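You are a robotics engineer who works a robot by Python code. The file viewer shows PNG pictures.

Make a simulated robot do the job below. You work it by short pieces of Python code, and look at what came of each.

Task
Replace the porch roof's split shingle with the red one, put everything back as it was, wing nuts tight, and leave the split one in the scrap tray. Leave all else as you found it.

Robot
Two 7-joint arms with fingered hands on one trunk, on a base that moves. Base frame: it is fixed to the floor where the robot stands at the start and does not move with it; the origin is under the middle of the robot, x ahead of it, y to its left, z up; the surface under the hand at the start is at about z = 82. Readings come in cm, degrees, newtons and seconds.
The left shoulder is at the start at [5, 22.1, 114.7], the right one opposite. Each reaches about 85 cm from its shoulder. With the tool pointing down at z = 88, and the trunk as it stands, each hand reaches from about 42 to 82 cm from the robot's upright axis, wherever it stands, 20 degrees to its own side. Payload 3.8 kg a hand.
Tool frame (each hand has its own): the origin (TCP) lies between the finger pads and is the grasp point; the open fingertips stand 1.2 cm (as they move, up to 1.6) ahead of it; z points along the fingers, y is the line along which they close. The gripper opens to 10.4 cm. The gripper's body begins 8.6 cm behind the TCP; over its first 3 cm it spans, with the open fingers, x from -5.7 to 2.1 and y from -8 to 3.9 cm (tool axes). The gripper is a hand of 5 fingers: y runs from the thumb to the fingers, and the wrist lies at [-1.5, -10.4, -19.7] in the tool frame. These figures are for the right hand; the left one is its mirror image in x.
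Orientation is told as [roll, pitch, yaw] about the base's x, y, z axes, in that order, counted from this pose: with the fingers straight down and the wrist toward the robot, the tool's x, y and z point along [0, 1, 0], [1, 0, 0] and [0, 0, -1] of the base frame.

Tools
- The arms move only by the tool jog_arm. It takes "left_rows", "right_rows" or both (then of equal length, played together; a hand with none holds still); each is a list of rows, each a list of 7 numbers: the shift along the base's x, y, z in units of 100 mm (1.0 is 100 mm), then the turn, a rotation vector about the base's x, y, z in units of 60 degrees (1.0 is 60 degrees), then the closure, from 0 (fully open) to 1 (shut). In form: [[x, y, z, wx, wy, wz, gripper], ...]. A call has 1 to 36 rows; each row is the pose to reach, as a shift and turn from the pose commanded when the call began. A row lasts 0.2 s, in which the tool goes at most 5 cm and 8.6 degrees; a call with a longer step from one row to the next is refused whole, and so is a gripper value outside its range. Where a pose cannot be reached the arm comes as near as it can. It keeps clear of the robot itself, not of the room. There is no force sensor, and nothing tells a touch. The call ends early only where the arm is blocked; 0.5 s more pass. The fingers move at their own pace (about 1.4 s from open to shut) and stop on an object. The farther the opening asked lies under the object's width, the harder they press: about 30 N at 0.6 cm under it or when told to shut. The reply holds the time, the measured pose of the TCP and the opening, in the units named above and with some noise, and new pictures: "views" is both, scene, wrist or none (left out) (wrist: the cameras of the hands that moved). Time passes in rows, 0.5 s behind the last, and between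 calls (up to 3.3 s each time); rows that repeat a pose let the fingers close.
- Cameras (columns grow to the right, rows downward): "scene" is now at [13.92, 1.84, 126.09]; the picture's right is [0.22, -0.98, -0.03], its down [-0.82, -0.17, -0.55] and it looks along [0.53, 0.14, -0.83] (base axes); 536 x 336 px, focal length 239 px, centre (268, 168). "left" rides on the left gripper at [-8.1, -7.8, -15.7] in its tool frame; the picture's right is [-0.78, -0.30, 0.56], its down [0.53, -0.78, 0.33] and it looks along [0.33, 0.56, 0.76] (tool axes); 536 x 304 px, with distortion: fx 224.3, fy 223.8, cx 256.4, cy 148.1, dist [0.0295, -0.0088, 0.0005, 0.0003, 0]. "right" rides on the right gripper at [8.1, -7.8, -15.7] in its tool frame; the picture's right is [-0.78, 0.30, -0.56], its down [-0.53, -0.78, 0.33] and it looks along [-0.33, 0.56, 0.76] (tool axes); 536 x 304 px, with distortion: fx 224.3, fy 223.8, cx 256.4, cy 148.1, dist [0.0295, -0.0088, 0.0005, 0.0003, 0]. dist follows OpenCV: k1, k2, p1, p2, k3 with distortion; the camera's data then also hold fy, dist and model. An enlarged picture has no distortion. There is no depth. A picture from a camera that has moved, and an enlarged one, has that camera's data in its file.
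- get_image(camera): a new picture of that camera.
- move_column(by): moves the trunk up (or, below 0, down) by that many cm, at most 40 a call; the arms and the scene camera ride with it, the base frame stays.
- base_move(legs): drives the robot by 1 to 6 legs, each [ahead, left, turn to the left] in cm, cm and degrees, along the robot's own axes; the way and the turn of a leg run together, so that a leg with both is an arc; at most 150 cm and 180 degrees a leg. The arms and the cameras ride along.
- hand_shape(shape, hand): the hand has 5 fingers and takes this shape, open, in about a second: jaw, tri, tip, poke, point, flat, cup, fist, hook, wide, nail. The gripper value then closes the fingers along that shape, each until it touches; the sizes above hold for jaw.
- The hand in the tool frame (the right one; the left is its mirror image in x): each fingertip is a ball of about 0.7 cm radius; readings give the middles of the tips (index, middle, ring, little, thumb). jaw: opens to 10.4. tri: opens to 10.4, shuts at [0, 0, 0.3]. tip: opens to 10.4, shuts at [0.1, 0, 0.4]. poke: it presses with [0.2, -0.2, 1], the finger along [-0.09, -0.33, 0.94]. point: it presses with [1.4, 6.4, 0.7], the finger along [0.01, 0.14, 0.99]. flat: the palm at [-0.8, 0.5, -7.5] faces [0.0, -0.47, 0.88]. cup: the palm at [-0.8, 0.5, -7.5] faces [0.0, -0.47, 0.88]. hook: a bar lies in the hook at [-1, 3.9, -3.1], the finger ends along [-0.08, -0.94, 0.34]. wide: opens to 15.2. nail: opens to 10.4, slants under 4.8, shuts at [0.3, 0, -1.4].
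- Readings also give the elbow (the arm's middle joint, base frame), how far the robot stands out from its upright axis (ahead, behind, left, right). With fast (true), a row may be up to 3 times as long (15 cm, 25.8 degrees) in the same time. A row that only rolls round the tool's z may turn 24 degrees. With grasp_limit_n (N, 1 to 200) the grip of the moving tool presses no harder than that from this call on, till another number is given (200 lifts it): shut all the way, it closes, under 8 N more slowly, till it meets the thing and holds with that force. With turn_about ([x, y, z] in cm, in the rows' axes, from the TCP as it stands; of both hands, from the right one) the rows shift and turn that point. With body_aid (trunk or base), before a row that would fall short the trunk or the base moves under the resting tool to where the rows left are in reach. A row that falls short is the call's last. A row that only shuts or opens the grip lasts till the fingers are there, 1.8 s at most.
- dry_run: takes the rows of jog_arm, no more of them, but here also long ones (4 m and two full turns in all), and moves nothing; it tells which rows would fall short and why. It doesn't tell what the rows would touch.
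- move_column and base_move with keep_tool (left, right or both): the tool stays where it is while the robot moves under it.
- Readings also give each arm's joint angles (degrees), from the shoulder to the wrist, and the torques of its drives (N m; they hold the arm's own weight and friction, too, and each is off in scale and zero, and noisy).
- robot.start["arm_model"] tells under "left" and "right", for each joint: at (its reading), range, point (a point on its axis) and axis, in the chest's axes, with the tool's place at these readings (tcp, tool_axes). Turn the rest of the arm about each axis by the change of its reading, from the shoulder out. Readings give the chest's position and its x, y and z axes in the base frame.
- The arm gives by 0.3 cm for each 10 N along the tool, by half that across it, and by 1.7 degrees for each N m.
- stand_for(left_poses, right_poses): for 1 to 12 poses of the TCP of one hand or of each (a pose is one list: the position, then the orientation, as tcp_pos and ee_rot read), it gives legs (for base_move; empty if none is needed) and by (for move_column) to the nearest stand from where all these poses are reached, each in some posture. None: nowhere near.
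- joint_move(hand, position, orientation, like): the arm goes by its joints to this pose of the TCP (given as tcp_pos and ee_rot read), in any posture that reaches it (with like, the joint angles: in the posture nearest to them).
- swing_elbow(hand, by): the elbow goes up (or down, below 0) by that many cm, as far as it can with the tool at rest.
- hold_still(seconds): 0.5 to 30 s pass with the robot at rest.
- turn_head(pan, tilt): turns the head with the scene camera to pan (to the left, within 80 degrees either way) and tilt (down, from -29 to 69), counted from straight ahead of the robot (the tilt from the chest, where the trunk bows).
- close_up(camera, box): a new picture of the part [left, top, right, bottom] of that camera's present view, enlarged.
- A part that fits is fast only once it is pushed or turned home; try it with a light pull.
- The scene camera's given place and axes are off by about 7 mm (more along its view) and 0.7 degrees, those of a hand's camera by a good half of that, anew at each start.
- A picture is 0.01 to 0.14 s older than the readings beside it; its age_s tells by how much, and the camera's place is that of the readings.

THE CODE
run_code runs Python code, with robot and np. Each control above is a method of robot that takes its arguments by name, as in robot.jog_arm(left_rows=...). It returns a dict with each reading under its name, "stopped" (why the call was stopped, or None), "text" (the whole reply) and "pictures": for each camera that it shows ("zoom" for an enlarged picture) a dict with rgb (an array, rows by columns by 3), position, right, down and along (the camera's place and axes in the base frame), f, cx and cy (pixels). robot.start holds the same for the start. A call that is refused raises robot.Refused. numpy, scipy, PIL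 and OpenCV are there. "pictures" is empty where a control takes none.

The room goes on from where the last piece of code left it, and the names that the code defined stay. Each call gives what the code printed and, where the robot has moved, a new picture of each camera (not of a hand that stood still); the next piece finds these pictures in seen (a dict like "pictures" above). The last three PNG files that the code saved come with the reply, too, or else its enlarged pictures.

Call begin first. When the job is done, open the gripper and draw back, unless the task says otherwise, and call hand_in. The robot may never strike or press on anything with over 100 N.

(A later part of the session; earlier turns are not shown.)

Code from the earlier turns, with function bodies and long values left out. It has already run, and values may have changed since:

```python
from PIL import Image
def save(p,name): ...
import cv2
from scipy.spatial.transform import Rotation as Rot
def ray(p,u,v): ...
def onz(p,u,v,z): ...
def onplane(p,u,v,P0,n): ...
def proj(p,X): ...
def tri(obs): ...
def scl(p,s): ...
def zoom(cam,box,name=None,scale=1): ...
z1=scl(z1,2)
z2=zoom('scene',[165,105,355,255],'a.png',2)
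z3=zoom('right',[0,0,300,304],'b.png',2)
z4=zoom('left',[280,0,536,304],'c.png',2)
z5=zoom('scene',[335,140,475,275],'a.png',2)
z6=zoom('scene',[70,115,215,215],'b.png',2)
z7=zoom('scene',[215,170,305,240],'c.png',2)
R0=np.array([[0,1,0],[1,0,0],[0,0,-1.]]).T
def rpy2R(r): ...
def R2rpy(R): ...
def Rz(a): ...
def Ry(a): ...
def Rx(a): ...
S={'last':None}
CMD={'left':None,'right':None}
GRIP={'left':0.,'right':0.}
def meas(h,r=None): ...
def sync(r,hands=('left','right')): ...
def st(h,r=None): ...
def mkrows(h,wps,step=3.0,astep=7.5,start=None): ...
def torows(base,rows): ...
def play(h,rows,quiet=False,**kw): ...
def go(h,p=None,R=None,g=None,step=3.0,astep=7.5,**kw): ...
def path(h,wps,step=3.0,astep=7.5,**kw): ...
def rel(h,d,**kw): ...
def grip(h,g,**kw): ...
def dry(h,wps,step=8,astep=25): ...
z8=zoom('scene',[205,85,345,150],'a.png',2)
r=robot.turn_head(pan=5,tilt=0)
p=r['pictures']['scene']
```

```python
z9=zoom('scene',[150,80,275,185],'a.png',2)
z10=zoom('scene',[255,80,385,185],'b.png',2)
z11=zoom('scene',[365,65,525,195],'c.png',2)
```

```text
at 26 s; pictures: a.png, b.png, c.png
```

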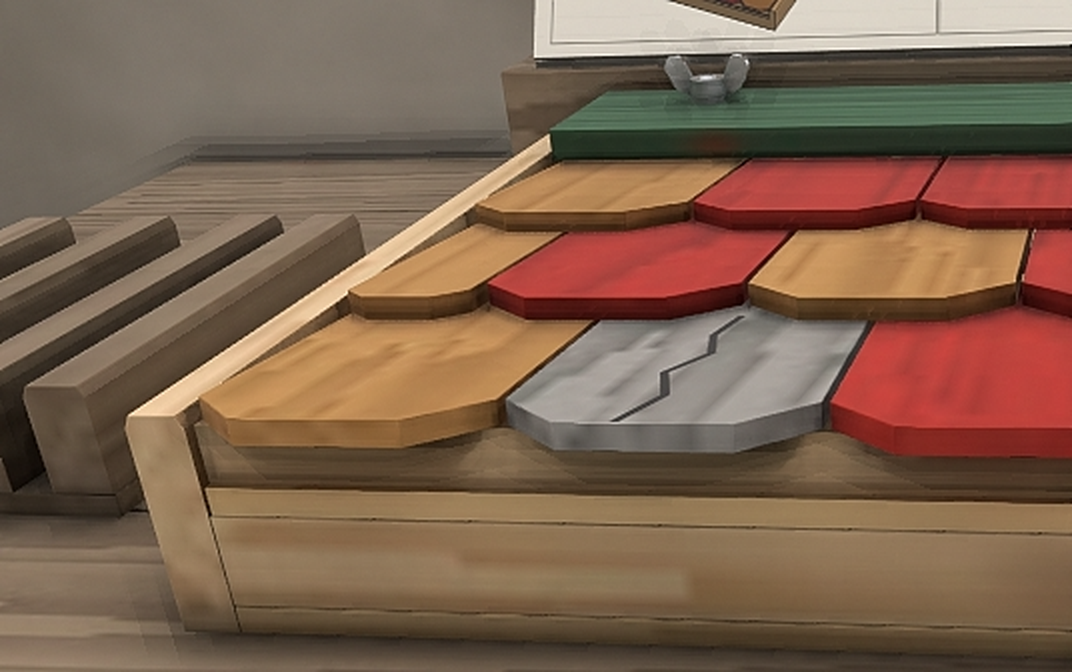

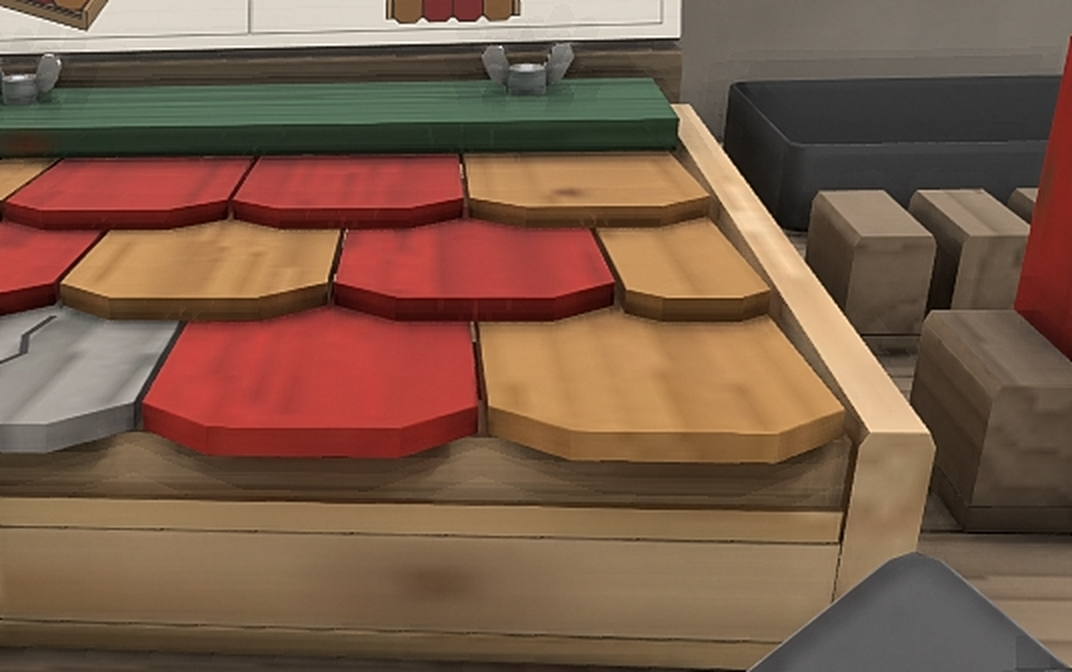

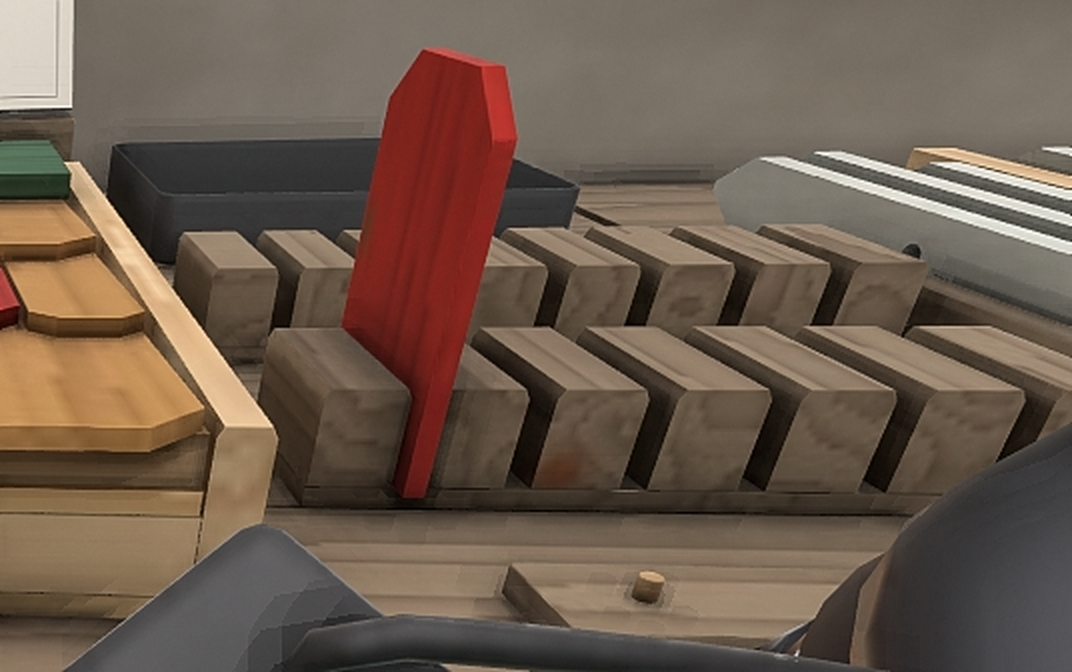

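```python
pts={
'nutL':[(z1,451,57),(z2,440,48),(z3,241,63),(z4,727,138),(z9,708,78)],
'nutR':[(z1,762,91),(z2,763,76),(z3,461,233),(z10,528,67)],
'ridgeBL':[(z1,391,44),(z2,374,31),(z3,198,7),(z4,661,161),(z9,609,90)],
'ridgeFL':[(z1,358,107),(z2,343,108),(z3,110,51),(z4,700,222),(z9,551,130)],
'ridgeFL bot':[(z2,346,121),(z9,554,160)],
'ridgeBR':[(z1,840,91),(z2,844,71),(z3,512,252),(z10,653,79)],
'ridgeFR':[(z1,840,163),(z2,844,156),(z3,475,311),(z10,678,119)],
'T2 tipL':[(z2,462,256),(z9,735,211)],
'T2 tipR':[(z2,531,262),(z9,853,210)],
'T2 shL':[(z2,437,228),(z9,695,203)],
'M3 tipL':[(z2,501,399),(z9,798,299),(z7,457,228)],
'M3 tipR':[(z2,580,406),(z9,937,299),(z7,631,247)],
'M3 tipR bot':[(z9,937,320),(z7,632,263)],
'M3 shL':[(z9,749,283),(z7,400,164)],
'M3 shR':[(z9,1017,283),(z7,712,200)],
'M2 tipR':[(z7,306,209),(z9,663,298)],
'M2 tipL':[(z7,137,190),(z9,522,298)],
'M2 shL':[(z7,89,127),(z9,489,283)],
'M2 shR':[(z7,393,162),(z9,745,283)],
'railFL':[(z1,147,449),(z2,160,500),(z4,897,600),(z9,128,414)],
'B2 tipL':[(z7,197,562),(z9,550,423)],
'B2 tipR':[(z7,391,587),(z9,734,424)],
'B2 tipR bot':[(z7,393,601),(z9,734,453)],
'B2 shL':[(z7,145,483),(z9,507,398)],
'B2 shR':[(z7,484,527),(z9,825,400)],
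'red top far L':[(z5,375,142),(z11,422,49)],
'red top near L':[(z5,395,148),(z11,482,65)],
'red top near R':[(z5,413,149),(z11,505,66)],
'red sh near L':[(z5,404,290),(z11,492,141)],
'red sh near R':[(z5,420,291),(z11,515,141)],
'red bot near L':[(z5,316,415),(z11,396,497)],
'red bot near R':[(z5,330,417),(z11,423,498)],
'pin1':[(z5,430,558),(z11,650,577)],
'rack1 b2 FR top':[(z5,492,387),(z11,648,392)],
'rack1 b3 FR top':[(z5,572,395),(z11,772,392)],
'rack1 b4 FR top':[(z5,652,402),(z11,897,392)],
'rack1 b5 FR top':[(z5,734,410),(z11,1024,392)],
}
for k,o in pts.items(): print(k,*tri(o))
```

```text
nutL [70.58 15.81 91.91] [0.1, 0.26, 0.07, 0.25, 0.27]
nutR [69.27 -7.74 91.89] [0.06, 0.37, 0.29, 0.19]
ridgeBL [73.67 21.55 90.87] [0.09, 0.11, 0.18, 0.3, 0.22]
ridgeFL [65.01 22.05 90.72] [0.04, 0.14, 0.18, 0.22, 0.2]
ridgeFL bot [65.65 22.33 89.04] [0.02, 0.02]
ridgeBR [ 71.93 -13.85  90.68] [0.08, 0.27, 0.26, 0.18]
ridgeFR [ 63.   -13.17  90.72] [0.17, 0.22, 0.3, 0.28]
T2 tipL [52.89 11.73 89.84] [0.02, 0.02]
T2 tipR [52.78  7.24 89.82] [0.01, 0.01]
T2 shL [55.42 13.79 89.53] [0.03, 0.03]
M3 tipL [42.37  7.91 89.76] [0.07, 0.02, 0.05]
M3 tipR [42.23  3.32 89.73] [0.1, 0.23, 0.13]
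M3 tipR bot [42.1   3.36 89.1 ] [0.21, 0.21]
M3 shL [44.42  9.83 89.66] [0.0, 0.0]
M3 shR [43.96  1.09 89.67] [0.01, 0.01]
M2 tipR [42.64 12.23 89.77] [0.08, 0.08]
M2 tipL [42.87 16.94 89.77] [0.04, 0.04]
M2 shL [44.93 18.75 89.65] [0.0, 0.0]
M2 shR [44.48 10.   89.65] [0.03, 0.03]
railFL [34.55 25.9  89.11] [0.15, 0.08, 0.09, 0.11]
B2 tipL [32.22 13.07 89.8 ] [0.0, 0.0]
B2 tipR [31.97  8.21 89.84] [0.01, 0.01]
B2 tipR bot [31.95  8.25 89.04] [0.02, 0.02]
B2 shL [34.23 14.83 89.71] [0.01, 0.01]
B2 shR [33.76  6.12 89.76] [0.04, 0.04]
red top far L [ 46.41 -21.45  98.19] [0.52, 0.52]
red top near L [ 46.43 -23.11  97.57] [1.03, 1.03]
red top near R [ 46.5  -23.98  97.49] [1.01, 1.01]
red sh near L [ 39.57 -21.66  96.19] [0.04, 0.04]
red sh near R [ 39.6  -22.39  96.17] [0.04, 0.04]
red bot near L [ 39.67 -21.53  83.3 ] [0.02, 0.02]
red bot near R [ 39.57 -22.35  83.31] [0.12, 0.12]
pin1 [ 31.86 -25.57  84.35] [0.09, 0.09]
rack1 b2 FR top [ 39.91 -29.27  87.31] [0.07, 0.07]
rack1 b3 FR top [ 39.77 -33.23  87.32] [0.1, 0.1]
rack1 b4 FR top [ 39.7  -37.18  87.31] [0.14, 0.14]
rack1 b5 FR top [ 39.6  -41.15  87.31] [0.14, 0.14]
at 26 s; pictures: none, as the robot has not moved
```

```python
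z12=zoom('scene',[190,0,370,112],'a.png',2)
pts={
'sheetBL':[(z8,58,233),(z9,536,58)],
'sheetBR':[(z8,989,303),(z10,681,38)],
'standFL top':[(z8,22,250),(z9,502,74)],
'standFR top':[(z8,991,321),(z10,681,52)],
'nutL wingL top':[(z8,219,300),(z9,673,57)],
'nutL wingR top':[(z8,296,307),(z9,741,56)],
'nutR wingL top':[(z8,771,350),(z10,491,46)],
'nutR wingR top':[(z8,851,357),(z10,565,44)],
'nutL hub':[(z8,257,322),(z9,708,78)],
'nutR hub':[(z8,809,374),(z10,528,67)],
'ridgeBL':[(z8,143,291),(z9,609,90)],
'ridgeBR':[(z8,948,363),(z10,653,79)],
'ridgeFL':[(z8,91,427),(z9,551,130)],
'ridgeFR':[(z8,952,507),(z10,678,119)],
'rack2 b1 FR top':[(z5,299,128),(z11,277,267)],
'rack2 b1 BL top':[(z5,245,45),(z11,182,232)],
'rack2 b8 FR top':[(z5,786,177),(z11,926,260)],
'rack1 b1 BL top':[(z5,267,251),(z11,272,329)],
'rackL b1 FL top':[(z6,636,521),(z9,26,386)],
'rackL b1 BR top':[(z6,853,153),(z9,353,214)],
}
for k,o in pts.items(): print(k,*tri(o))
```

```text
sheetBL [76.54 25.96 91.83] [0.04, 0.04]
sheetBR [ 74.95 -15.7   91.89] [0.03, 0.03]
standFL top [76.03 27.67 91.17] [0.0, 0.0]
standFR top [ 74.45 -15.76  91.32] [0.07, 0.07]
nutL wingL top [71.59 17.65 92.48] [0.0, 0.0]
nutL wingR top [71.42 14.29 92.46] [0.03, 0.03]
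nutR wingL top [70.18 -6.14 92.54] [0.07, 0.07]
nutR wingR top [69.98 -9.46 92.57] [0.07, 0.07]
nutL hub [71.49 16.05 91.48] [0.02, 0.02]
nutR hub [69.88 -7.84 91.62] [0.07, 0.07]
ridgeBL [74.39 21.78 90.52] [0.06, 0.06]
ridgeBR [ 72.52 -14.05  90.45] [0.05, 0.05]
ridgeFL [65.32 22.2  90.47] [0.01, 0.01]
ridgeFR [ 63.59 -13.53  90.44] [0.01, 0.01]
rack2 b1 FR top [ 56.47 -22.03  87.31] [0.12, 0.12]
rack2 b1 BL top [ 63.09 -19.49  87.38] [0.03, 0.03]
rack2 b8 FR top [ 54.9  -49.42  87.55] [0.1, 0.1]
rack1 b1 BL top [ 47.37 -18.89  87.3 ] [0.04, 0.04]
rackL b1 FL top [42.23 34.28 87.18] [0.01, 0.01]
rackL b1 BR top [64.13 31.7  87.13] [0.01, 0.01]
at 26 s; pictures: a.png
```

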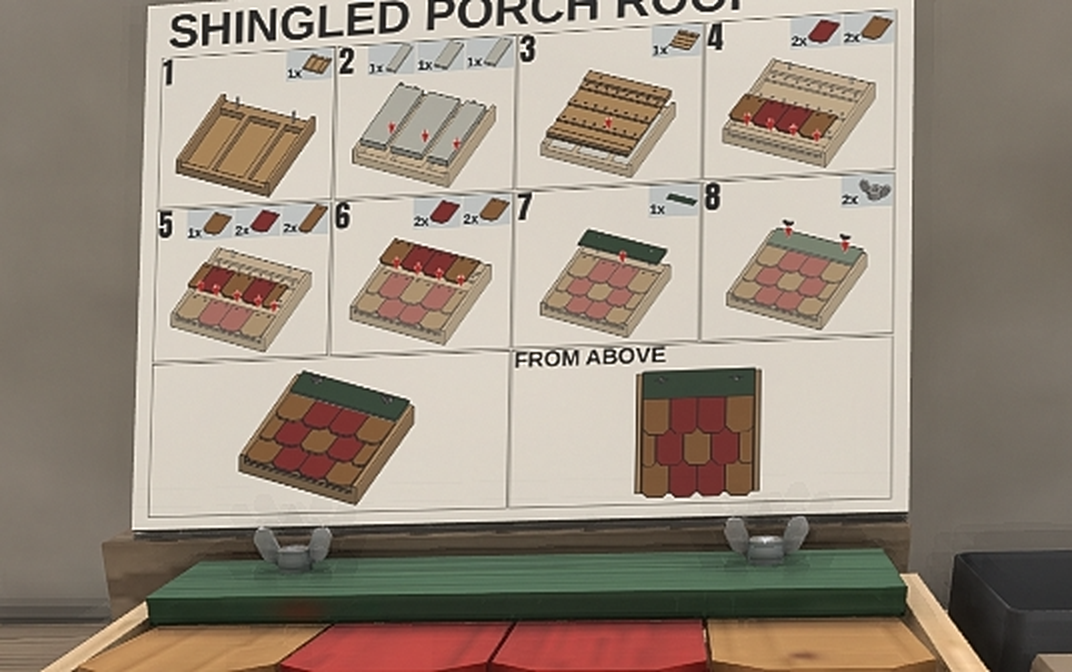

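```python
import time,datetime
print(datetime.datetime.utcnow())
r=robot.move_column(by=30); sync(r)
r=robot.base_move(legs=[[30,0,0]]); sync(r); print(r['robot x, y, heading'],r['stopped'],r['chest position'],r['chest axes'])
r=robot.turn_head(pan=3,tilt=40); sync(r)
AM=robot.start['arm_model']
def fk_chest(h,q,full=False):
    m=AM[h]; T=np.eye(4); pts=[];axs=[]
    for i in range(7):
        a=np.array(m['axis'][i]);a=a/np.linalg.norm(a);p=np.array(m['point'][i])
        pts.append(T[:3,:3]@p+T[:3,3]); axs.append(T[:3,:3]@a)
        Ri=Rot.from_rotvec(a*np.radians(q[i]-m['at'][i])).as_matrix(); Ti=np.eye(4);Ti[:3,:3]=Ri;Ti[:3,3]=p-Ri@p; T=T@Ti
    P=T[:3,:3]@np.array(m['tcp'])+T[:3,3]; R=T[:3,:3]@np.array(m['tool_axes']).T
    return (P,R,np.array(pts),np.array(axs)) if full else (P,R)
def chest(r=None):
    r=r or S['last']; return np.array(r['chest position']),np.array(r['chest axes']).T
def fk(h,q,ch=None):
    c,C=ch or chest(); P,R,pts,axs=fk_chest(h,q,True); return c+C@P,C@R,c+pts@C.T,axs@C.T
for h in ('left','right'):
    P,R,pts,axs=fk(h,r[h+'_joint angles']); print(P,R2rpy(R),r[h+'_tcp_pos'],r[h+'_ee_rot'])
t=time.time(); zz=zoom('right',[0,0,268,152]); print(time.time()-t)
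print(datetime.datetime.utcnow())
```

```text
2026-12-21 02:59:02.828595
[-4.93, -0.25, -0.2] None [-6.77, 0.05, 125.22] [[0.9989, 0.0, -0.0471], [0.0, 1.0, 0.0], [0.0471, 0.0, 0.9989]]
[ 43.39  33.11 110.43] [-0.07 -0.03 -0.06] [43.48, 32.99, 110.34] [-0.1, 0.1, -0.1]
[ 43.28 -11.31 110.35] [-0.12  0.07  0.06] [43.4, -11.38, 110.5] [-0.1, 0.1, 0.1]
0.8702981472015381
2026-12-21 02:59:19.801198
at 35 s; pictures: scene, right, left, 041_zoom.png
```

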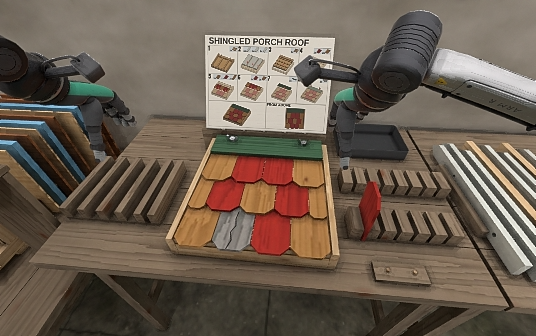

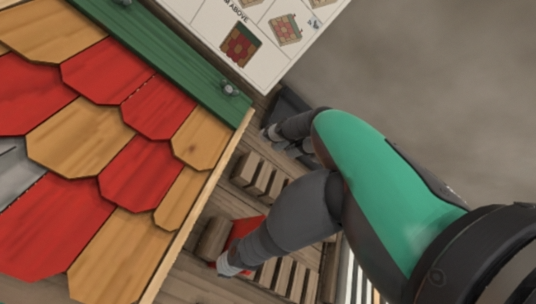

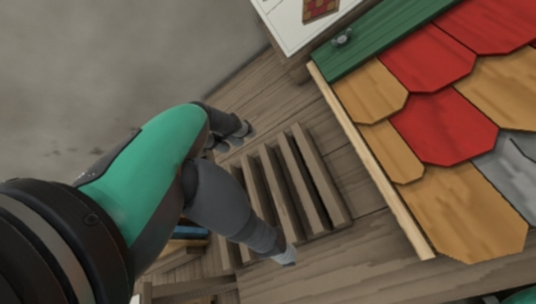

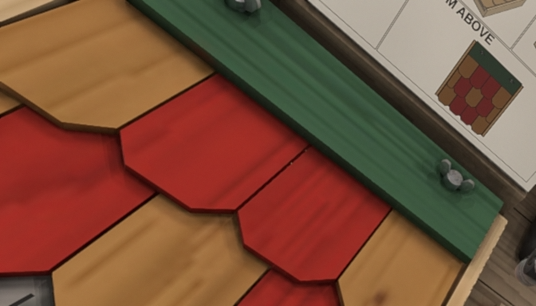

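```python
VIEWS=[]
def snap(cam,boxes):
    ps=[zoom(cam,b) for b in boxes]
    VIEWS.append(dict(cam=cam,ps=ps)); return ps
BR=[[0,0,268,152],[0,152,268,304],[200,0,468,152]]
BL=[[268,0,536,152],[268,152,536,304],[68,0,336,152]]
posesR=[((45,-8,108),(0,0,0)),((50,-5,106),(0,-25,0)),((48,0,112),(0,-35,25)),((52,5,104),(0,-10,45)),((46,-5,116),(15,-20,10)),((50,0,108),(-15,-15,-15)),((42,0,105),(0,-30,-25)),((55,0,112),(0,-20,60)),((48,-12,110),(20,-35,30))]
for p,o in posesR:
    go('right',p,rpy2R(o),quiet=True); r=robot.hold_still(seconds=0.5); S['last']=r; st('right'); snap('right',BR)
go('right',(40,-22,112),rpy2R((0,0,0)))
```

```text
right t 36.4 pos [44.88, -8.01, 107.67] rot [-0.1, 0.1, 0.1] w 10.36 q [82.2, 40.7, -74.5, 112.9, -128.7, 87.6, -112.0] stopped None
right t 38.4 pos [49.89, -5.12, 105.89] rot [-0.1, -24.9, 0.0] w 10.36 q [77.5, 37.8, -83.9, 114.7, -163.1, 78.7, -98.4] stopped None
right t 40.2 pos [47.87, -0.11, 111.9] rot [0.2, -35.1, 24.9] w 10.36 q [82.0, 45.5, -84.2, 121.7, -163.1, 53.9, -106.7] stopped None
right t 42.3 pos [51.94, 4.87, 103.86] rot [-0.2, -10.0, 45.0] w 10.36 q [92.0, 27.1, -94.7, 87.8, -108.5, 40.3, -155.3] stopped None
right t 44.4 pos [45.85, -5.17, 115.89] rot [15.0, -20.0, 9.8] w 10.36 q [97.0, 53.4, -85.8, 122.7, -130.8, 56.8, -104.9] stopped None
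right t 46.6 pos [49.93, 0.15, 107.87] rot [-14.9, -15.0, -15.1] w 10.36 q [98.3, 9.0, -97.8, 87.5, -135.7, 100.0, -91.9] stopped None
right t 48.2 pos [41.87, 0.09, 104.85] rot [0.0, -30.0, -25.0] w 10.36 q [104.7, 8.1, -113.0, 110.9, -139.1, 108.6, -52.6] stopped None
right t 51.7 pos [54.94, -0.07, 111.84] rot [0.0, -19.8, 59.6] w 10.36 q [129.5, 17.8, -146.2, 80.8, -152.1, -24.1, -84.3] stopped None
right t 54.2 pos [47.94, -12.01, 109.82] rot [20.1, -35.3, 29.8] w 10.36 q [111.7, 67.0, -123.0, 112.8, -148.1, -3.3, -104.9] stopped None
right t 56.3 pos [39.84, -22.21, 111.86] rot [0.1, 0.2, 0.0] w 10.36 q [140.0, 67.8, -128.2, 127.7, -105.1, 65.2, -118.0] stopped None
at 56 s; pictures: scene, right, 085_zoom.png, 086_zoom.png, 087_zoom.png
```

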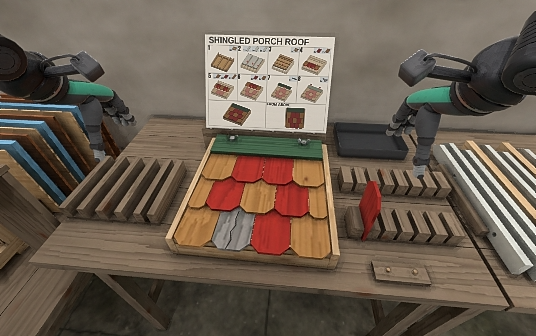

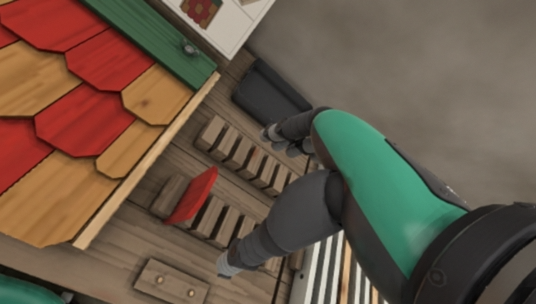

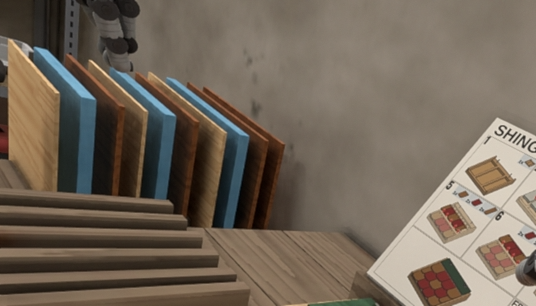

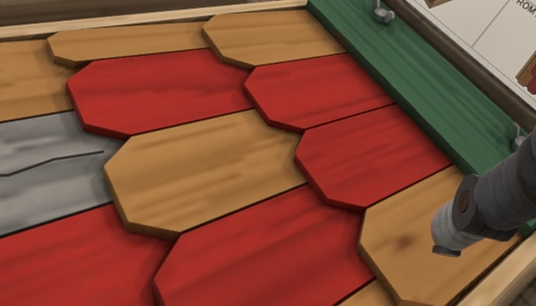

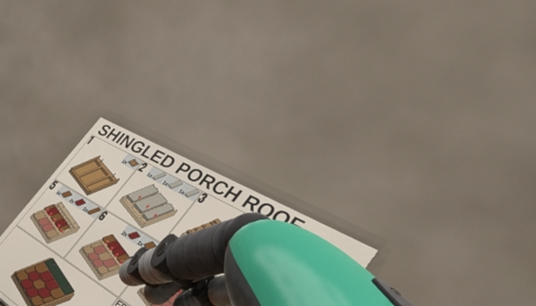

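```python
for p,o in posesR:
    go('left',(p[0],14-p[1],p[2]),rpy2R((-o[0],o[1],-o[2])),quiet=True); r=robot.hold_still(seconds=0.5); S['last']=r; st('left'); snap('left',BL)
go('left',(40,35,112),rpy2R((0,0,0)))
for pan,tilt in [(3,40),(20,30),(-15,35),(5,55),(-25,50),(25,48)]:
    r=robot.turn_head(pan=pan,tilt=tilt); robot.hold_still(seconds=0.5); p=r['pictures']['scene']
    bs=[]
    for X in [(80,5,104),(54,5,90),(48,-30,87)]:
        u,v=proj(p,X)[0]; u=np.clip(u,90,446); v=np.clip(v,56,280); bs.append([u-89,v-56,u+89,v+56])
    snap('scene',bs)
r=robot.turn_head(pan=3,tilt=40); S['last']=r
im=np.vstack([np.hstack([cv2.resize(VIEWS[i*6+j]['ps'][0]['rgb'],(178,104)) for j in range(6)]) for i in range(4)]); Image.fromarray(im).save('a.png')
```

```text
left t 58.2 pos [44.71, 21.96, 108.02] rot [-0.1, 0.1, -0.1] w 10.36 q [43.1, 45.2, -25.9, 117.9, 41.9, -95.8, 37.3] stopped None
left t 60.0 pos [49.89, 19.01, 106.0] rot [0.3, -25.2, -0.2] w 10.36 q [31.3, 44.5, -30.1, 122.2, 13.9, -70.3, 45.7] stopped None
left t 61.8 pos [47.89, 13.9, 112.12] rot [0.0, -35.3, -24.7] w 10.36 q [31.3, 54.5, -27.0, 126.4, 35.5, -46.7, 31.2] stopped None
left t 63.9 pos [51.97, 9.11, 103.99] rot [0.0, -10.2, -45.1] w 10.36 q [55.3, 38.1, -45.5, 95.4, 65.0, -62.3, -4.5] stopped None
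left t 66.0 pos [45.87, 19.04, 116.14] rot [-14.8, -20.0, -10.1] w 10.36 q [42.3, 62.7, -23.9, 123.5, 60.3, -61.9, 39.0] stopped None
left t 68.2 pos [49.91, 14.1, 107.96] rot [15.1, -15.1, 14.9] w 10.36 q [63.3, 28.8, -58.9, 106.5, 11.1, -107.1, 57.9] stopped None
left t 70.0 pos [41.82, 13.99, 105.22] rot [-0.1, -29.9, 24.7] w 10.36 q [50.0, 39.1, -65.8, 130.3, -9.1, -109.5, 80.7] stopped None
left t 73.4 pos [54.85, 14.01, 112.06] rot [-0.2, -20.1, -59.9] w 10.36 q [71.7, 46.0, -55.1, 80.9, 103.8, -57.8, -37.0] stopped None
left t 75.3 pos [47.78, 26.05, 110.07] rot [-19.8, -35.2, -30.1] w 10.36 q [36.7, 78.1, -37.6, 101.7, 140.3, -30.8, -48.0] stopped None
left t 77.4 pos [39.79, 34.92, 112.15] rot [0.0, -0.4, 0.0] w 10.36 q [50.3, 88.9, -35.4, 121.2, 75.4, -69.4, 34.3] stopped None
at 90 s; pictures: scene, left, a.png
```

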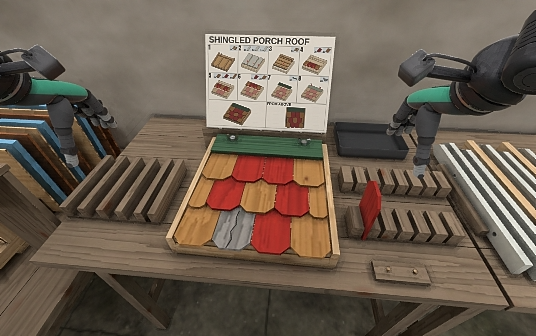

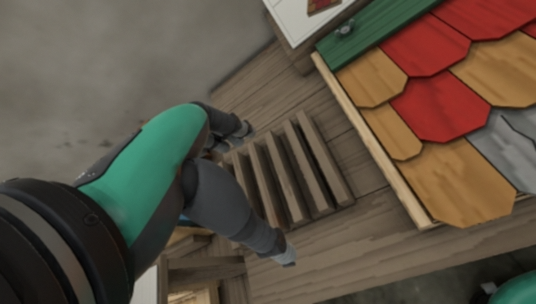

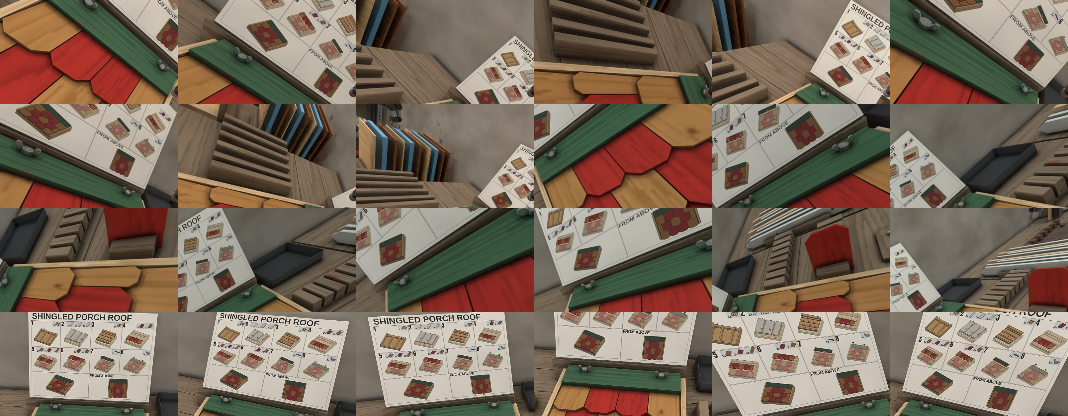

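```python
from scipy.optimize import least_squares
sift=cv2.SIFT_create(contrastThreshold=0.015)
for V in VIEWS:
    xs=[];ds=[]
    for p in V['ps']:
        g=cv2.cvtColor(p['rgb'],cv2.COLOR_RGB2GRAY); k,d=sift.detectAndCompute(g,None)
        if d is None: continue
        uv=np.array([kk.pt for kk in k])-0.25
        xs.append(np.stack([(uv[:,0]-p['cx'])/p['f'],(uv[:,1]-p['cy'])/p['f'],np.ones(len(uv))],1)); ds.append(d)
    V['x']=np.vstack(xs);V['d']=np.vstack(ds); p=V['ps'][0]
    V['R']=np.stack([p['right'],p['down'],p['along']],1); V['o']=np.array(p['position'])
bf=cv2.BFMatcher(); M=[]
for i in range(len(VIEWS)):
  for j in range(i+1,len(VIEWS)):
    A,B=VIEWS[i],VIEWS[j]
    if np.linalg.norm(A['o']-B['o'])<6: continue
    ms=bf.knnMatch(A['d'],B['d'],k=3)
    ms=[m[0] for m in ms if m[0].distance<0.7*m[2].distance and m[0].distance<0.85*m[1].distance]
    if len(ms)<8: continue
    xa=A['x'][[m.queryIdx for m in ms]]; xb=B['x'][[m.trainIdx for m in ms]]
    da=xa@A['R'].T; db=xb@B['R'].T; da/=np.linalg.norm(da,axis=1)[:,None]; db/=np.linalg.norm(db,axis=1)[:,None]
    n=np.cross(da,db); b=B['o']-A['o']; nn=(n*n).sum(1)
    ta=(np.cross(b,db)*n).sum(1)/nn; tb=(np.cross(b,da)*n).sum(1)/nn; dist=(n@b)/np.sqrt(nn)
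    X=A['o']+da*ta[:,None]
    ok=(ta>18)&(tb>18)&(ta<120)&(np.abs(dist)<1.8)&(X[:,2]>80)&(X[:,0]<95)
    if ok.sum()>=8: M.append((i,j,xa[ok],xb[ok],X[ok]))
print(len(M),sum(len(m[2]) for m in M))
from collections import Counter
print(Counter((VIEWS[m[0]]['cam'],VIEWS[m[1]]['cam']) for m in M))
X=np.vstack([m[4] for m in M]); print(np.histogram(X[:,2],bins=[80,85,88,91,95,100,110,130])[0])
CI={'right':0,'left':1,'scene':2}
def vpose(k,x):
    V=VIEWS[k]; c=x[6*CI[V['cam']]:][:6]+x[18+6*k:][:6]
    return V['o']+V['R']@c[:3], V['R']@Rot.from_rotvec(np.radians(c[3:])).as_matrix()
def res(x):
    Ps=[vpose(k,x) for k in range(len(VIEWS))]; out=[]
    for i,j,xa,xb,X in M:
        (oa,Ra),(ob,Rb)=Ps[i],Ps[j]; da=xa@Ra.T; db=xb@Rb.T; da/=np.linalg.norm(da,axis=1)[:,None]; db/=np.linalg.norm(db,axis=1)[:,None]
        b=ob-oa; e=np.cross(da,db)@b; s=np.sqrt((np.cross(db,b)**2).sum(1)+(np.cross(da,b)**2).sum(1))
        out.append(e/s/0.0015)
    e=np.concatenate(out); e=np.sign(e)*np.sqrt(np.log1p(e*e))
    pr=(x[18:].reshape(-1,6)/np.array([.05,.05,.05,.06,.06,.06])).ravel()*2
    return np.concatenate([e,pr,x[:18]/0.6])
sol=least_squares(res,np.zeros(18+6*len(VIEWS)),max_nfev=40)
print(sol.x[:18].reshape(3,6)); print(np.median(np.abs(sol.fun[:-18-6*len(VIEWS)])), sol.x[18:].reshape(-1,6).std(0))
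cov=np.linalg.inv(sol.jac.T@sol.jac); print(np.sqrt(np.diag(cov))[:18].reshape(3,6))
```

```text
256 34816
Counter({('right', 'left'): 75, ('right', 'scene'): 54, ('left', 'scene'): 54, ('right', 'right'): 35, ('left', 'left'): 35, ('scene', 'scene'): 3})
[ 1103   720  4425  3686  3910 11351  9618]
[[-0.13 -0.15 -0.09 -0.45  0.57 -0.27]
 [-0.15  0.34 -0.78 -0.25 -0.28 -0.42]
 [-0.25  0.67 -0.54  0.12  0.3   0.28]]
0.20481413588821074 [0.02 0.03 0.04 0.03 0.04 0.04]
[[0.03 0.02 0.02 0.03 0.03 0.02]
 [0.03 0.02 0.02 0.03 0.03 0.02]
 [0.03 0.04 0.05 0.03 0.03 0.03]]
at 90 s; pictures: none, as the robot has not moved
```

```python
CAL={c:sol.x[6*i:6*i+6].copy() for c,i in CI.items()}
def fix(p,cam):
    if p.get('fixed'): return p
    q=dict(p); R=np.stack([p['right'],p['down'],p['along']],1); c=CAL[cam]
    q['position']=np.array(p['position'])+R@c[:3]; R=R@Rot.from_rotvec(np.radians(c[3:])).as_matrix()
    q['right'],q['down'],q['along']=R.T; q['fixed']=True; q['cam']=cam; return q
def zoom(cam,box,name=None,scale=1):
    p=fix(robot.close_up(camera=cam,box=[int(round(b)) for b in box])['pictures']['zoom'],cam)
    if scale!=1: p=scl(p,scale)
    if name: save(p,name)
    return p
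def full(cam): return fix(robot.get_image(camera=cam)['pictures'][cam],cam)
def zat(cam,X,half,name=None,scale=1,p=None):
    p=p or full(cam); H,W=p['rgb'].shape[:2]; X=np.array(X,float)
    u,v=proj(p,X)[0]; dep=np.dot(X-p['position'],p['along']); hw=max(W/12.,half*p['f']/dep); hh=hw*H/W
    hw=min(hw,W/2);hh=min(hh,H/2)
    u=np.clip(u,hw,W-hw); v=np.clip(v,hh,H-hh)
    return zoom(cam,[u-hw,v-hh,u+hw,v+hh],name,scale)
def ortho(ps,O,ex,ey,xr,yr,ppc=20,grid=1.0):
    # picture up = +ex, picture left = +ey
    if isinstance(ps,dict): ps=[ps]
    a=np.arange(xr[1],xr[0],-1/ppc); b=np.arange(yr[1],yr[0],-1/ppc)
    X=np.array(O)+a[:,None,None]*np.array(ex)+b[None,:,None]*np.array(ey)
    out=np.zeros(X.shape,np.uint8)
    for p in ps:
        uv=proj(p,X.reshape(-1,3)).reshape(len(a),len(b),2).astype(np.float32); H,W=p['rgb'].shape[:2]
        im=cv2.remap(p['rgb'],uv[...,0],uv[...,1],cv2.INTER_CUBIC); ok=(uv[...,0]>0)&(uv[...,0]<W-1)&(uv[...,1]>0)&(uv[...,1]<H-1)
        out[ok]=im[ok]
    if grid:
        for t in np.arange(np.ceil(xr[0]/grid)*grid,xr[1],grid):
            y=int(round((xr[1]-t)*ppc)); cv2.line(out,(0,y),(6,y),(0,255,255),1); cv2.putText(out,'%g'%round(t,2),(8,y+4),0,0.35,(0,255,255),1,cv2.LINE_AA)
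        for t in np.arange(np.ceil(yr[0]/grid)*grid,yr[1],grid):
            x=int(round((yr[1]-t)*ppc)); cv2.line(out,(x,0),(x,6),(0,255,255),1); cv2.putText(out,'%g'%round(t,2),(x-8,17),0,0.35,(0,255,255),1,cv2.LINE_AA)
    return out
def sv(im,name='a.png'): Image.fromarray(im).save(name)
z1,z2,z5,z6,z7,z8,z9,z10,z11,z12=[fix(z,'scene') for z in (z1,z2,z5,z6,z7,z8,z9,z10,z11,z12)]; z3=fix(z3,'right'); z4=fix(z4,'left')
for V in VIEWS: V['pf']=[fix(p,V['cam']) for p in V['ps']]
pts={
'nutL':[(z1,451,57),(z2,440,48),(z3,241,63),(z4,727,138),(z9,708,78),(z8,257,322)],
'nutR':[(z1,762,91),(z2,763,76),(z3,461,233),(z10,528,67),(z8,809,374)],
'ridgeBL':[(z1,391,44),(z2,374,31),(z3,198,7),(z4,661,161),(z9,609,90),(z8,143,291)],
'ridgeFL':[(z1,358,107),(z2,343,108),(z3,110,51),(z4,700,222),(z9,551,130),(z8,91,427)],
'ridgeBR':[(z1,840,91),(z2,844,71),(z3,512,252),(z10,653,79),(z8,948,363)],
'ridgeFR':[(z1,840,163),(z2,844,156),(z3,475,311),(z10,678,119),(z8,952,507)],
'M3 tipL':[(z2,501,399),(z9,798,299),(z7,457,228)],
'M3 tipR':[(z2,580,406),(z9,937,299),(z7,631,247),(z3,128,441)],
'B2 tipL':[(z7,197,562),(z9,550,423)],
'B2 tipR':[(z7,391,587),(z9,734,424)],
'sheetBL':[(z8,58,233),(z9,536,58)],
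'sheetBR':[(z8,989,303),(z10,681,38)],
'red bot near L':[(z5,316,415),(z11,396,497)],
'pin1':[(z5,430,558),(z11,650,577)],
}
for k,o in pts.items(): print(k,*tri(o))
Xs=[]
for i,j,xa,xb,X in M[::3]:
    (oa,Ra),(ob,Rb)=vpose(i,sol.x),vpose(j,sol.x); da=xa@Ra.T; db=xb@Rb.T; n=np.cross(da,db); b=ob-oa
    ta=(np.cross(b,db)*n).sum(1)/(n*n).sum(1); Xs.append(oa+da*ta[:,None])
Xs=np.vstack(Xs); s=Xs[(Xs[:,2]>95)&(Xs[:,0]>72)&(Xs[:,1]<27)&(Xs[:,1]>-17)]
f=least_squares(lambda c:c[0]+c[1]*s[:,1]+c[2]*(s[:,2]-92)-s[:,0],[75,0,0],loss='cauchy',f_scale=.1); print('sheet x=',f.x*[1,100,100],s[:,2].max())
p=full('scene'); ps=[zat('scene',X,12,p=p) for X in [(40,15,90),(40,-5,90),(55,15,90),(55,-5,90),(68,15,90),(68,-5,90)]]
sv(ortho(ps,(0,0,89.7),(1,0,0),(0,1,0),(30,78),(-17,28),ppc=20,grid=2))
```

```text
nutL [70.91 15.74 91.4 ] [0.1, 0.13, 0.18, 0.07, 0.12, 0.11]
nutR [69.41 -8.18 91.43] [0.08, 0.22, 0.18, 0.12, 0.05]
ridgeBL [74.09 21.57 90.32] [0.08, 0.02, 0.16, 0.11, 0.08, 0.07]
ridgeFL [65.2  22.07 90.19] [0.03, 0.07, 0.09, 0.01, 0.02, 0.06]
ridgeBR [ 72.13 -14.43  90.19] [0.08, 0.1, 0.16, 0.1, 0.03]
ridgeFR [ 63.1  -13.74  90.17] [0.12, 0.05, 0.24, 0.15, 0.16]
M3 tipL [41.91  7.85 89.43] [0.07, 0.03, 0.05]
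M3 tipR [41.58  3.22 89.53] [0.13, 0.26, 0.14, 0.1]
B2 tipL [31.7  13.1  89.48] [0.0, 0.0]
B2 tipR [31.42  8.22 89.5 ] [0.01, 0.01]
sheetBL [76.42 25.77 91.61] [0.04, 0.04]
sheetBR [ 74.72 -16.19  91.55] [0.01, 0.01]
red bot near L [ 39.06 -21.81  82.84] [0.02, 0.02]
pin1 [ 31.16 -25.83  83.87] [0.05, 0.05]
sheet x= [75.44  4.66 58.03] 120.84281598150334
at 90 s; pictures: a.png
```

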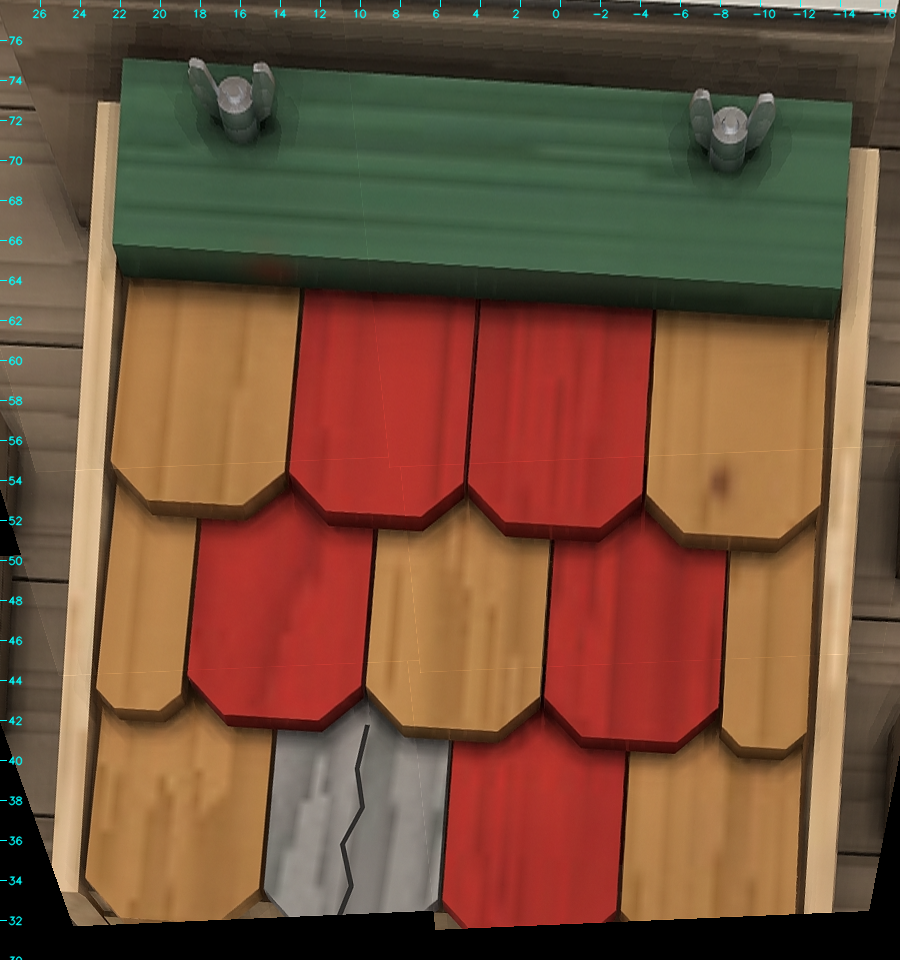

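```python
from scipy.ndimage import map_coordinates, gaussian_filter1d
def edge_obs(ps,segs,rad=0.3,n=7,minmag=4):
    obs=[]
    for pi,p in enumerate(ps):
        if 'g' not in p: p['g']=cv2.GaussianBlur(p['rgb'].astype(np.float32),(0,0),0.8)
        H,W=p['rgb'].shape[:2]
        for si,(A,B) in enumerate(segs):
            dep=np.dot((A+B)/2-p['position'],p['along'])
            if dep<5: continue
            ab=proj(p,[A,B]); t=ab[1]-ab[0]; L=np.linalg.norm(t)
            if L<6: continue
            t/=L; nr=np.array([-t[1],t[0]]); Rr=max(2.5,rad*p['f']/dep); k=np.arange(-Rr-1,Rr+1.01,0.25)
            for s in np.linspace(0.15,0.85,n):
                uv=proj(p,A+(B-A)*s)[0]
                if not(Rr+4<uv[0]<W-Rr-4 and Rr+4<uv[1]<H-Rr-4): continue
                P=uv+k[:,None,None]*nr+np.array([-1.5,0,1.5])[None,:,None]*t
                pr=np.stack([map_coordinates(p['g'][...,c],[P[...,1],P[...,0]],order=1).mean(1) for c in range(3)],1)
                g=np.linalg.norm(gaussian_filter1d(pr,2.0,axis=0,order=1,mode='nearest'),axis=1)*4
                g2=g*np.exp(-0.5*(k/(Rr*1.2))**2); i=np.argmax(g2[3:-3])+3
                while 0<i<len(g)-1 and (g[i+1]>g[i] or g[i-1]>g[i]): i+=1 if g[i+1]>g[i] else -1
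                if i<3 or i>len(g)-4 or g[i]<minmag: continue
                d=k[i]+0.25*0.5*(g[i-1]-g[i+1])/(g[i-1]-2*g[i]+g[i+1]-1e-9)
                o,dr=ray(p,*(uv+d*nr)); obs.append((si,o,dr,pi,uv+d*nr))
    return obs
def edge_fit(ps,model,x0,sig,rads=(0.35,0.25,0.15),n=7,fs=0.04,verbose=True,minmag=4):
    x0=np.array(x0,float); x=x0.copy(); sig=np.array(sig,float)
    for rad in rads:
        obs=edge_obs(ps,model(x),rad,n,minmag); si=np.array([o[0] for o in obs]); O=np.array([o[1] for o in obs]); D=np.array([o[2] for o in obs])
        def raw(x):
            Sg=np.array(model(x)); A=Sg[si,0];B=Sg[si,1]; nn=np.cross(B-A,D); nn/=np.linalg.norm(nn,axis=1)[:,None]
            return ((A-O)*nn).sum(1)
        def f(x):
            e=raw(x)/fs; return np.concatenate([np.sign(e)*np.sqrt(np.log1p(e*e)),(x-x0)/sig])
        s=least_squares(f,x); x=s.x
    e=raw(x); sd=np.sqrt(np.diag(np.linalg.inv(s.jac.T@s.jac)))
    if verbose: print('n',len(e),'med',round(float(np.median(np.abs(e))),3),'inl',round(float((np.abs(e)<0.08).mean()),2),'x',x,'sd',sd)
    S['obs']=obs
    return x
def draw(p,segs,col=(0,255,255),s=1,im=None):
    q=scl(p,s) if s!=1 else p; im=np.ascontiguousarray(q['rgb'].copy()) if im is None else im
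    for A,B in segs:
        a,b=proj(q,[A,B]); cv2.line(im,tuple(int(t) for t in a*16),tuple(int(t) for t in b*16),col,1,cv2.LINE_AA,4)
    return im
def roofmodel(x):
    ox,oy,yaw,zr,ub,uf,hw,uT,pitch,zt,tilt,w,cu,cv,sp=x
    Rr=Rz(yaw); W=lambda u,v,z: np.array([ox,oy,0])+Rr@np.array([u,v,z]); sg=[]
    c=[W(ub,hw,zr),W(ub,-hw,zr),W(uf,-hw,zr),W(uf,hw,zr)]
    sg+=[(c[i],c[(i+1)%4]) for i in range(4)]
    for row,vs in enumerate([(1.5,.5,-.5,-1.5),(1,0,-1),(1.5,.5,-.5,-1.5)]):
        u0=uT-row*pitch
        for v in vs:
            v*=sp; P=lambda a,b: W(u0+a,v+b,zt-a*np.tan(np.radians(tilt)))
            c=[P(8,w/2),P(cu,w/2),P(0,w/2-cv),P(0,-w/2+cv),P(cu,-w/2),P(8,-w/2)]
            sg+=[(c[i],c[i+1]) for i in range(5)]
    return sg
allp=[p for V in VIEWS for p in V['pf']]+ps+[z9,z10,z7,z1,z2]
x0=[70.16,3.78,-3.3,90.22,2.95,-6.05,18,-18.2,10.5,89.5,4.1,8.8,2,2,9]
xr=edge_fit(allp,roofmodel,x0,[1e-3,1,1,1,1,1,1,1,1,1,2,1,1,1,1],n=4)
sv(draw(z2,roofmodel(xr)))
```

```text
n 4742 med 0.031 inl 0.8 x [ 70.16   3.8   -3.5   90.17   3.23  -6.01  18.12 -17.96  10.5   89.54   3.66   8.8    1.98   2.     9.  ] sd [0.   0.   0.01 0.01 0.02 0.01 0.01 0.   0.   0.   0.07 0.   0.01 0.01 0.  ]
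at 90 s; pictures: a.png
```

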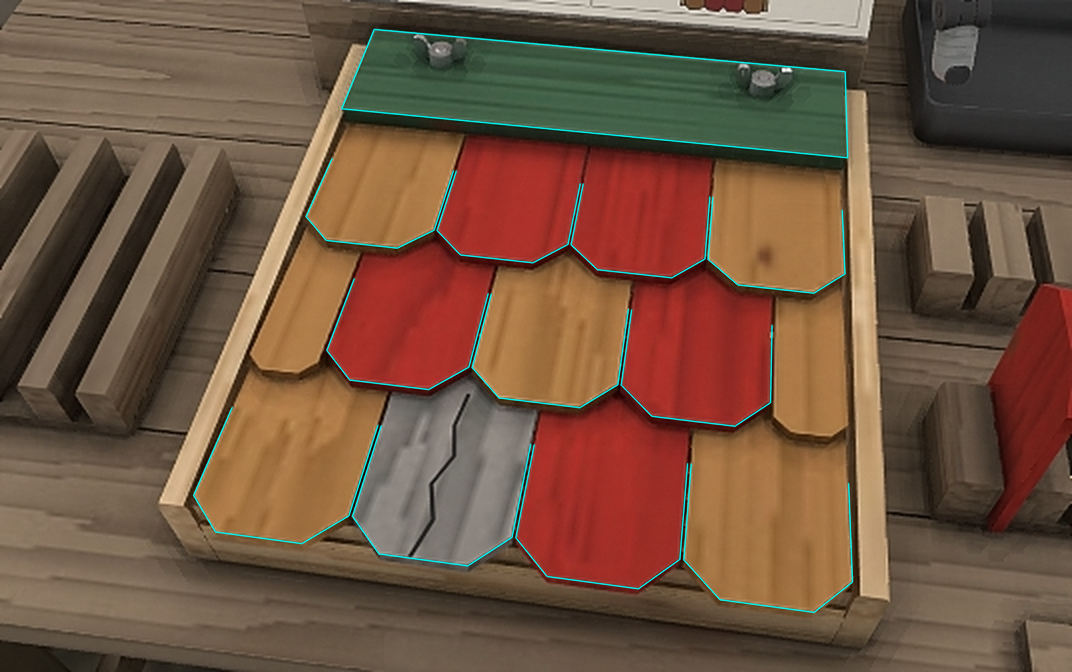

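```python
RO=np.array([70.16,3.80,0.]); RY=-3.5; RR=Rz(RY); EX,EY,EZ=RR.T
def W(u,v,z): return RO+RR@np.array([u,v,z],float)
def U(X): return (np.array(X)-RO)@RR
go('right',(42,0,108),rpy2R((0,0,80)))
ims=[]
def shape(h,s):
    r=robot.hand_shape(shape=s,hand=h); S['last']=r; GRIP[h]=0.; return r
for s,g in [('tip',0.82),('nail',0.82),('tri',0.82),('jaw',0.82),('poke',0),('point',0)]:
    r=shape('right',s); print(s,'open',r['right_grip_width'],r['right_fingertips'])
    if g: r=grip('right',g,quiet=True); print('   ',r['right_grip_width'],r['right_fingertips'])
    p=zat('scene',(42,-2,113),17); ims.append(cv2.resize(p['rgb'],(536,336))[:,90:446])
sv(np.vstack([np.hstack(ims[:3]),np.hstack(ims[3:])]))
```

```text
right t 92.3 pos [41.31, -7.47, 109.13] rot [0.0, 0.1, 53.1] w 10.36 q [113.0, 51.1, -107.3, 112.2, -83.2, 47.5, -172.6] stopped None
tip open 10.37 [[0.08, 5.82, 0.24], [-0.86, -0.48, -4.59], [-2.49, -0.66, -5.38], [-3.57, -0.88, -5.64], [0.0, -5.91, 0.19]]
    1.97 [[0.09, 1.52, 0.31], [-0.84, -0.33, -4.71], [-2.52, -0.69, -5.54], [-3.69, -0.82, -6.08], [-0.01, -1.85, 0.28]]
nail open 9.89 [[0.05, 5.77, 0.21], [-0.84, -0.33, -4.71], [-2.52, -0.69, -5.54], [-3.69, -0.82, -6.08], [0.03, -5.86, 0.19]]
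    1.82 [[0.29, 1.51, -1.36], [-0.84, -0.33, -4.71], [-2.49, -0.69, -5.53], [-3.61, -0.82, -6.26], [0.28, -1.72, -1.54]]
tri open 9.47 [[0.8, 5.81, 0.28], [-0.96, 5.42, 0.43], [-2.49, -0.68, -5.43], [-3.62, -0.81, -6.08], [0.13, -5.95, 0.17]]
    1.88 [[0.89, 1.47, 0.43], [-0.8, 1.54, 0.33], [-2.48, -0.68, -5.61], [-3.69, -0.82, -6.21], [-0.01, -1.46, 0.21]]
jaw open 9.91 [[0.72, 5.8, 0.26], [-0.97, 5.7, 0.39], [-2.73, 5.34, 0.24], [-4.27, 4.59, -1.34], [-0.01, -5.88, 0.25]]
    1.7 [[0.59, 1.08, 0.36], [-1.11, 1.44, 0.31], [-2.68, 1.67, 0.06], [-4.14, 1.89, -1.17], [0.05, -0.83, 0.04]]
poke open 0.0 [[0.18, 0.19, 0.35], [-0.91, -0.32, -4.2], [-2.5, -0.7, -5.11], [-3.82, -0.93, -5.7], [1.22, -0.08, -3.72]]
point open 0.0 [[1.39, 6.47, -0.08], [-1.03, -0.82, -5.17], [-2.48, -1.03, -5.97], [-3.82, -1.08, -6.23], [1.93, 3.4, -2.83]]
at 107 s; pictures: scene, right, a.png
```

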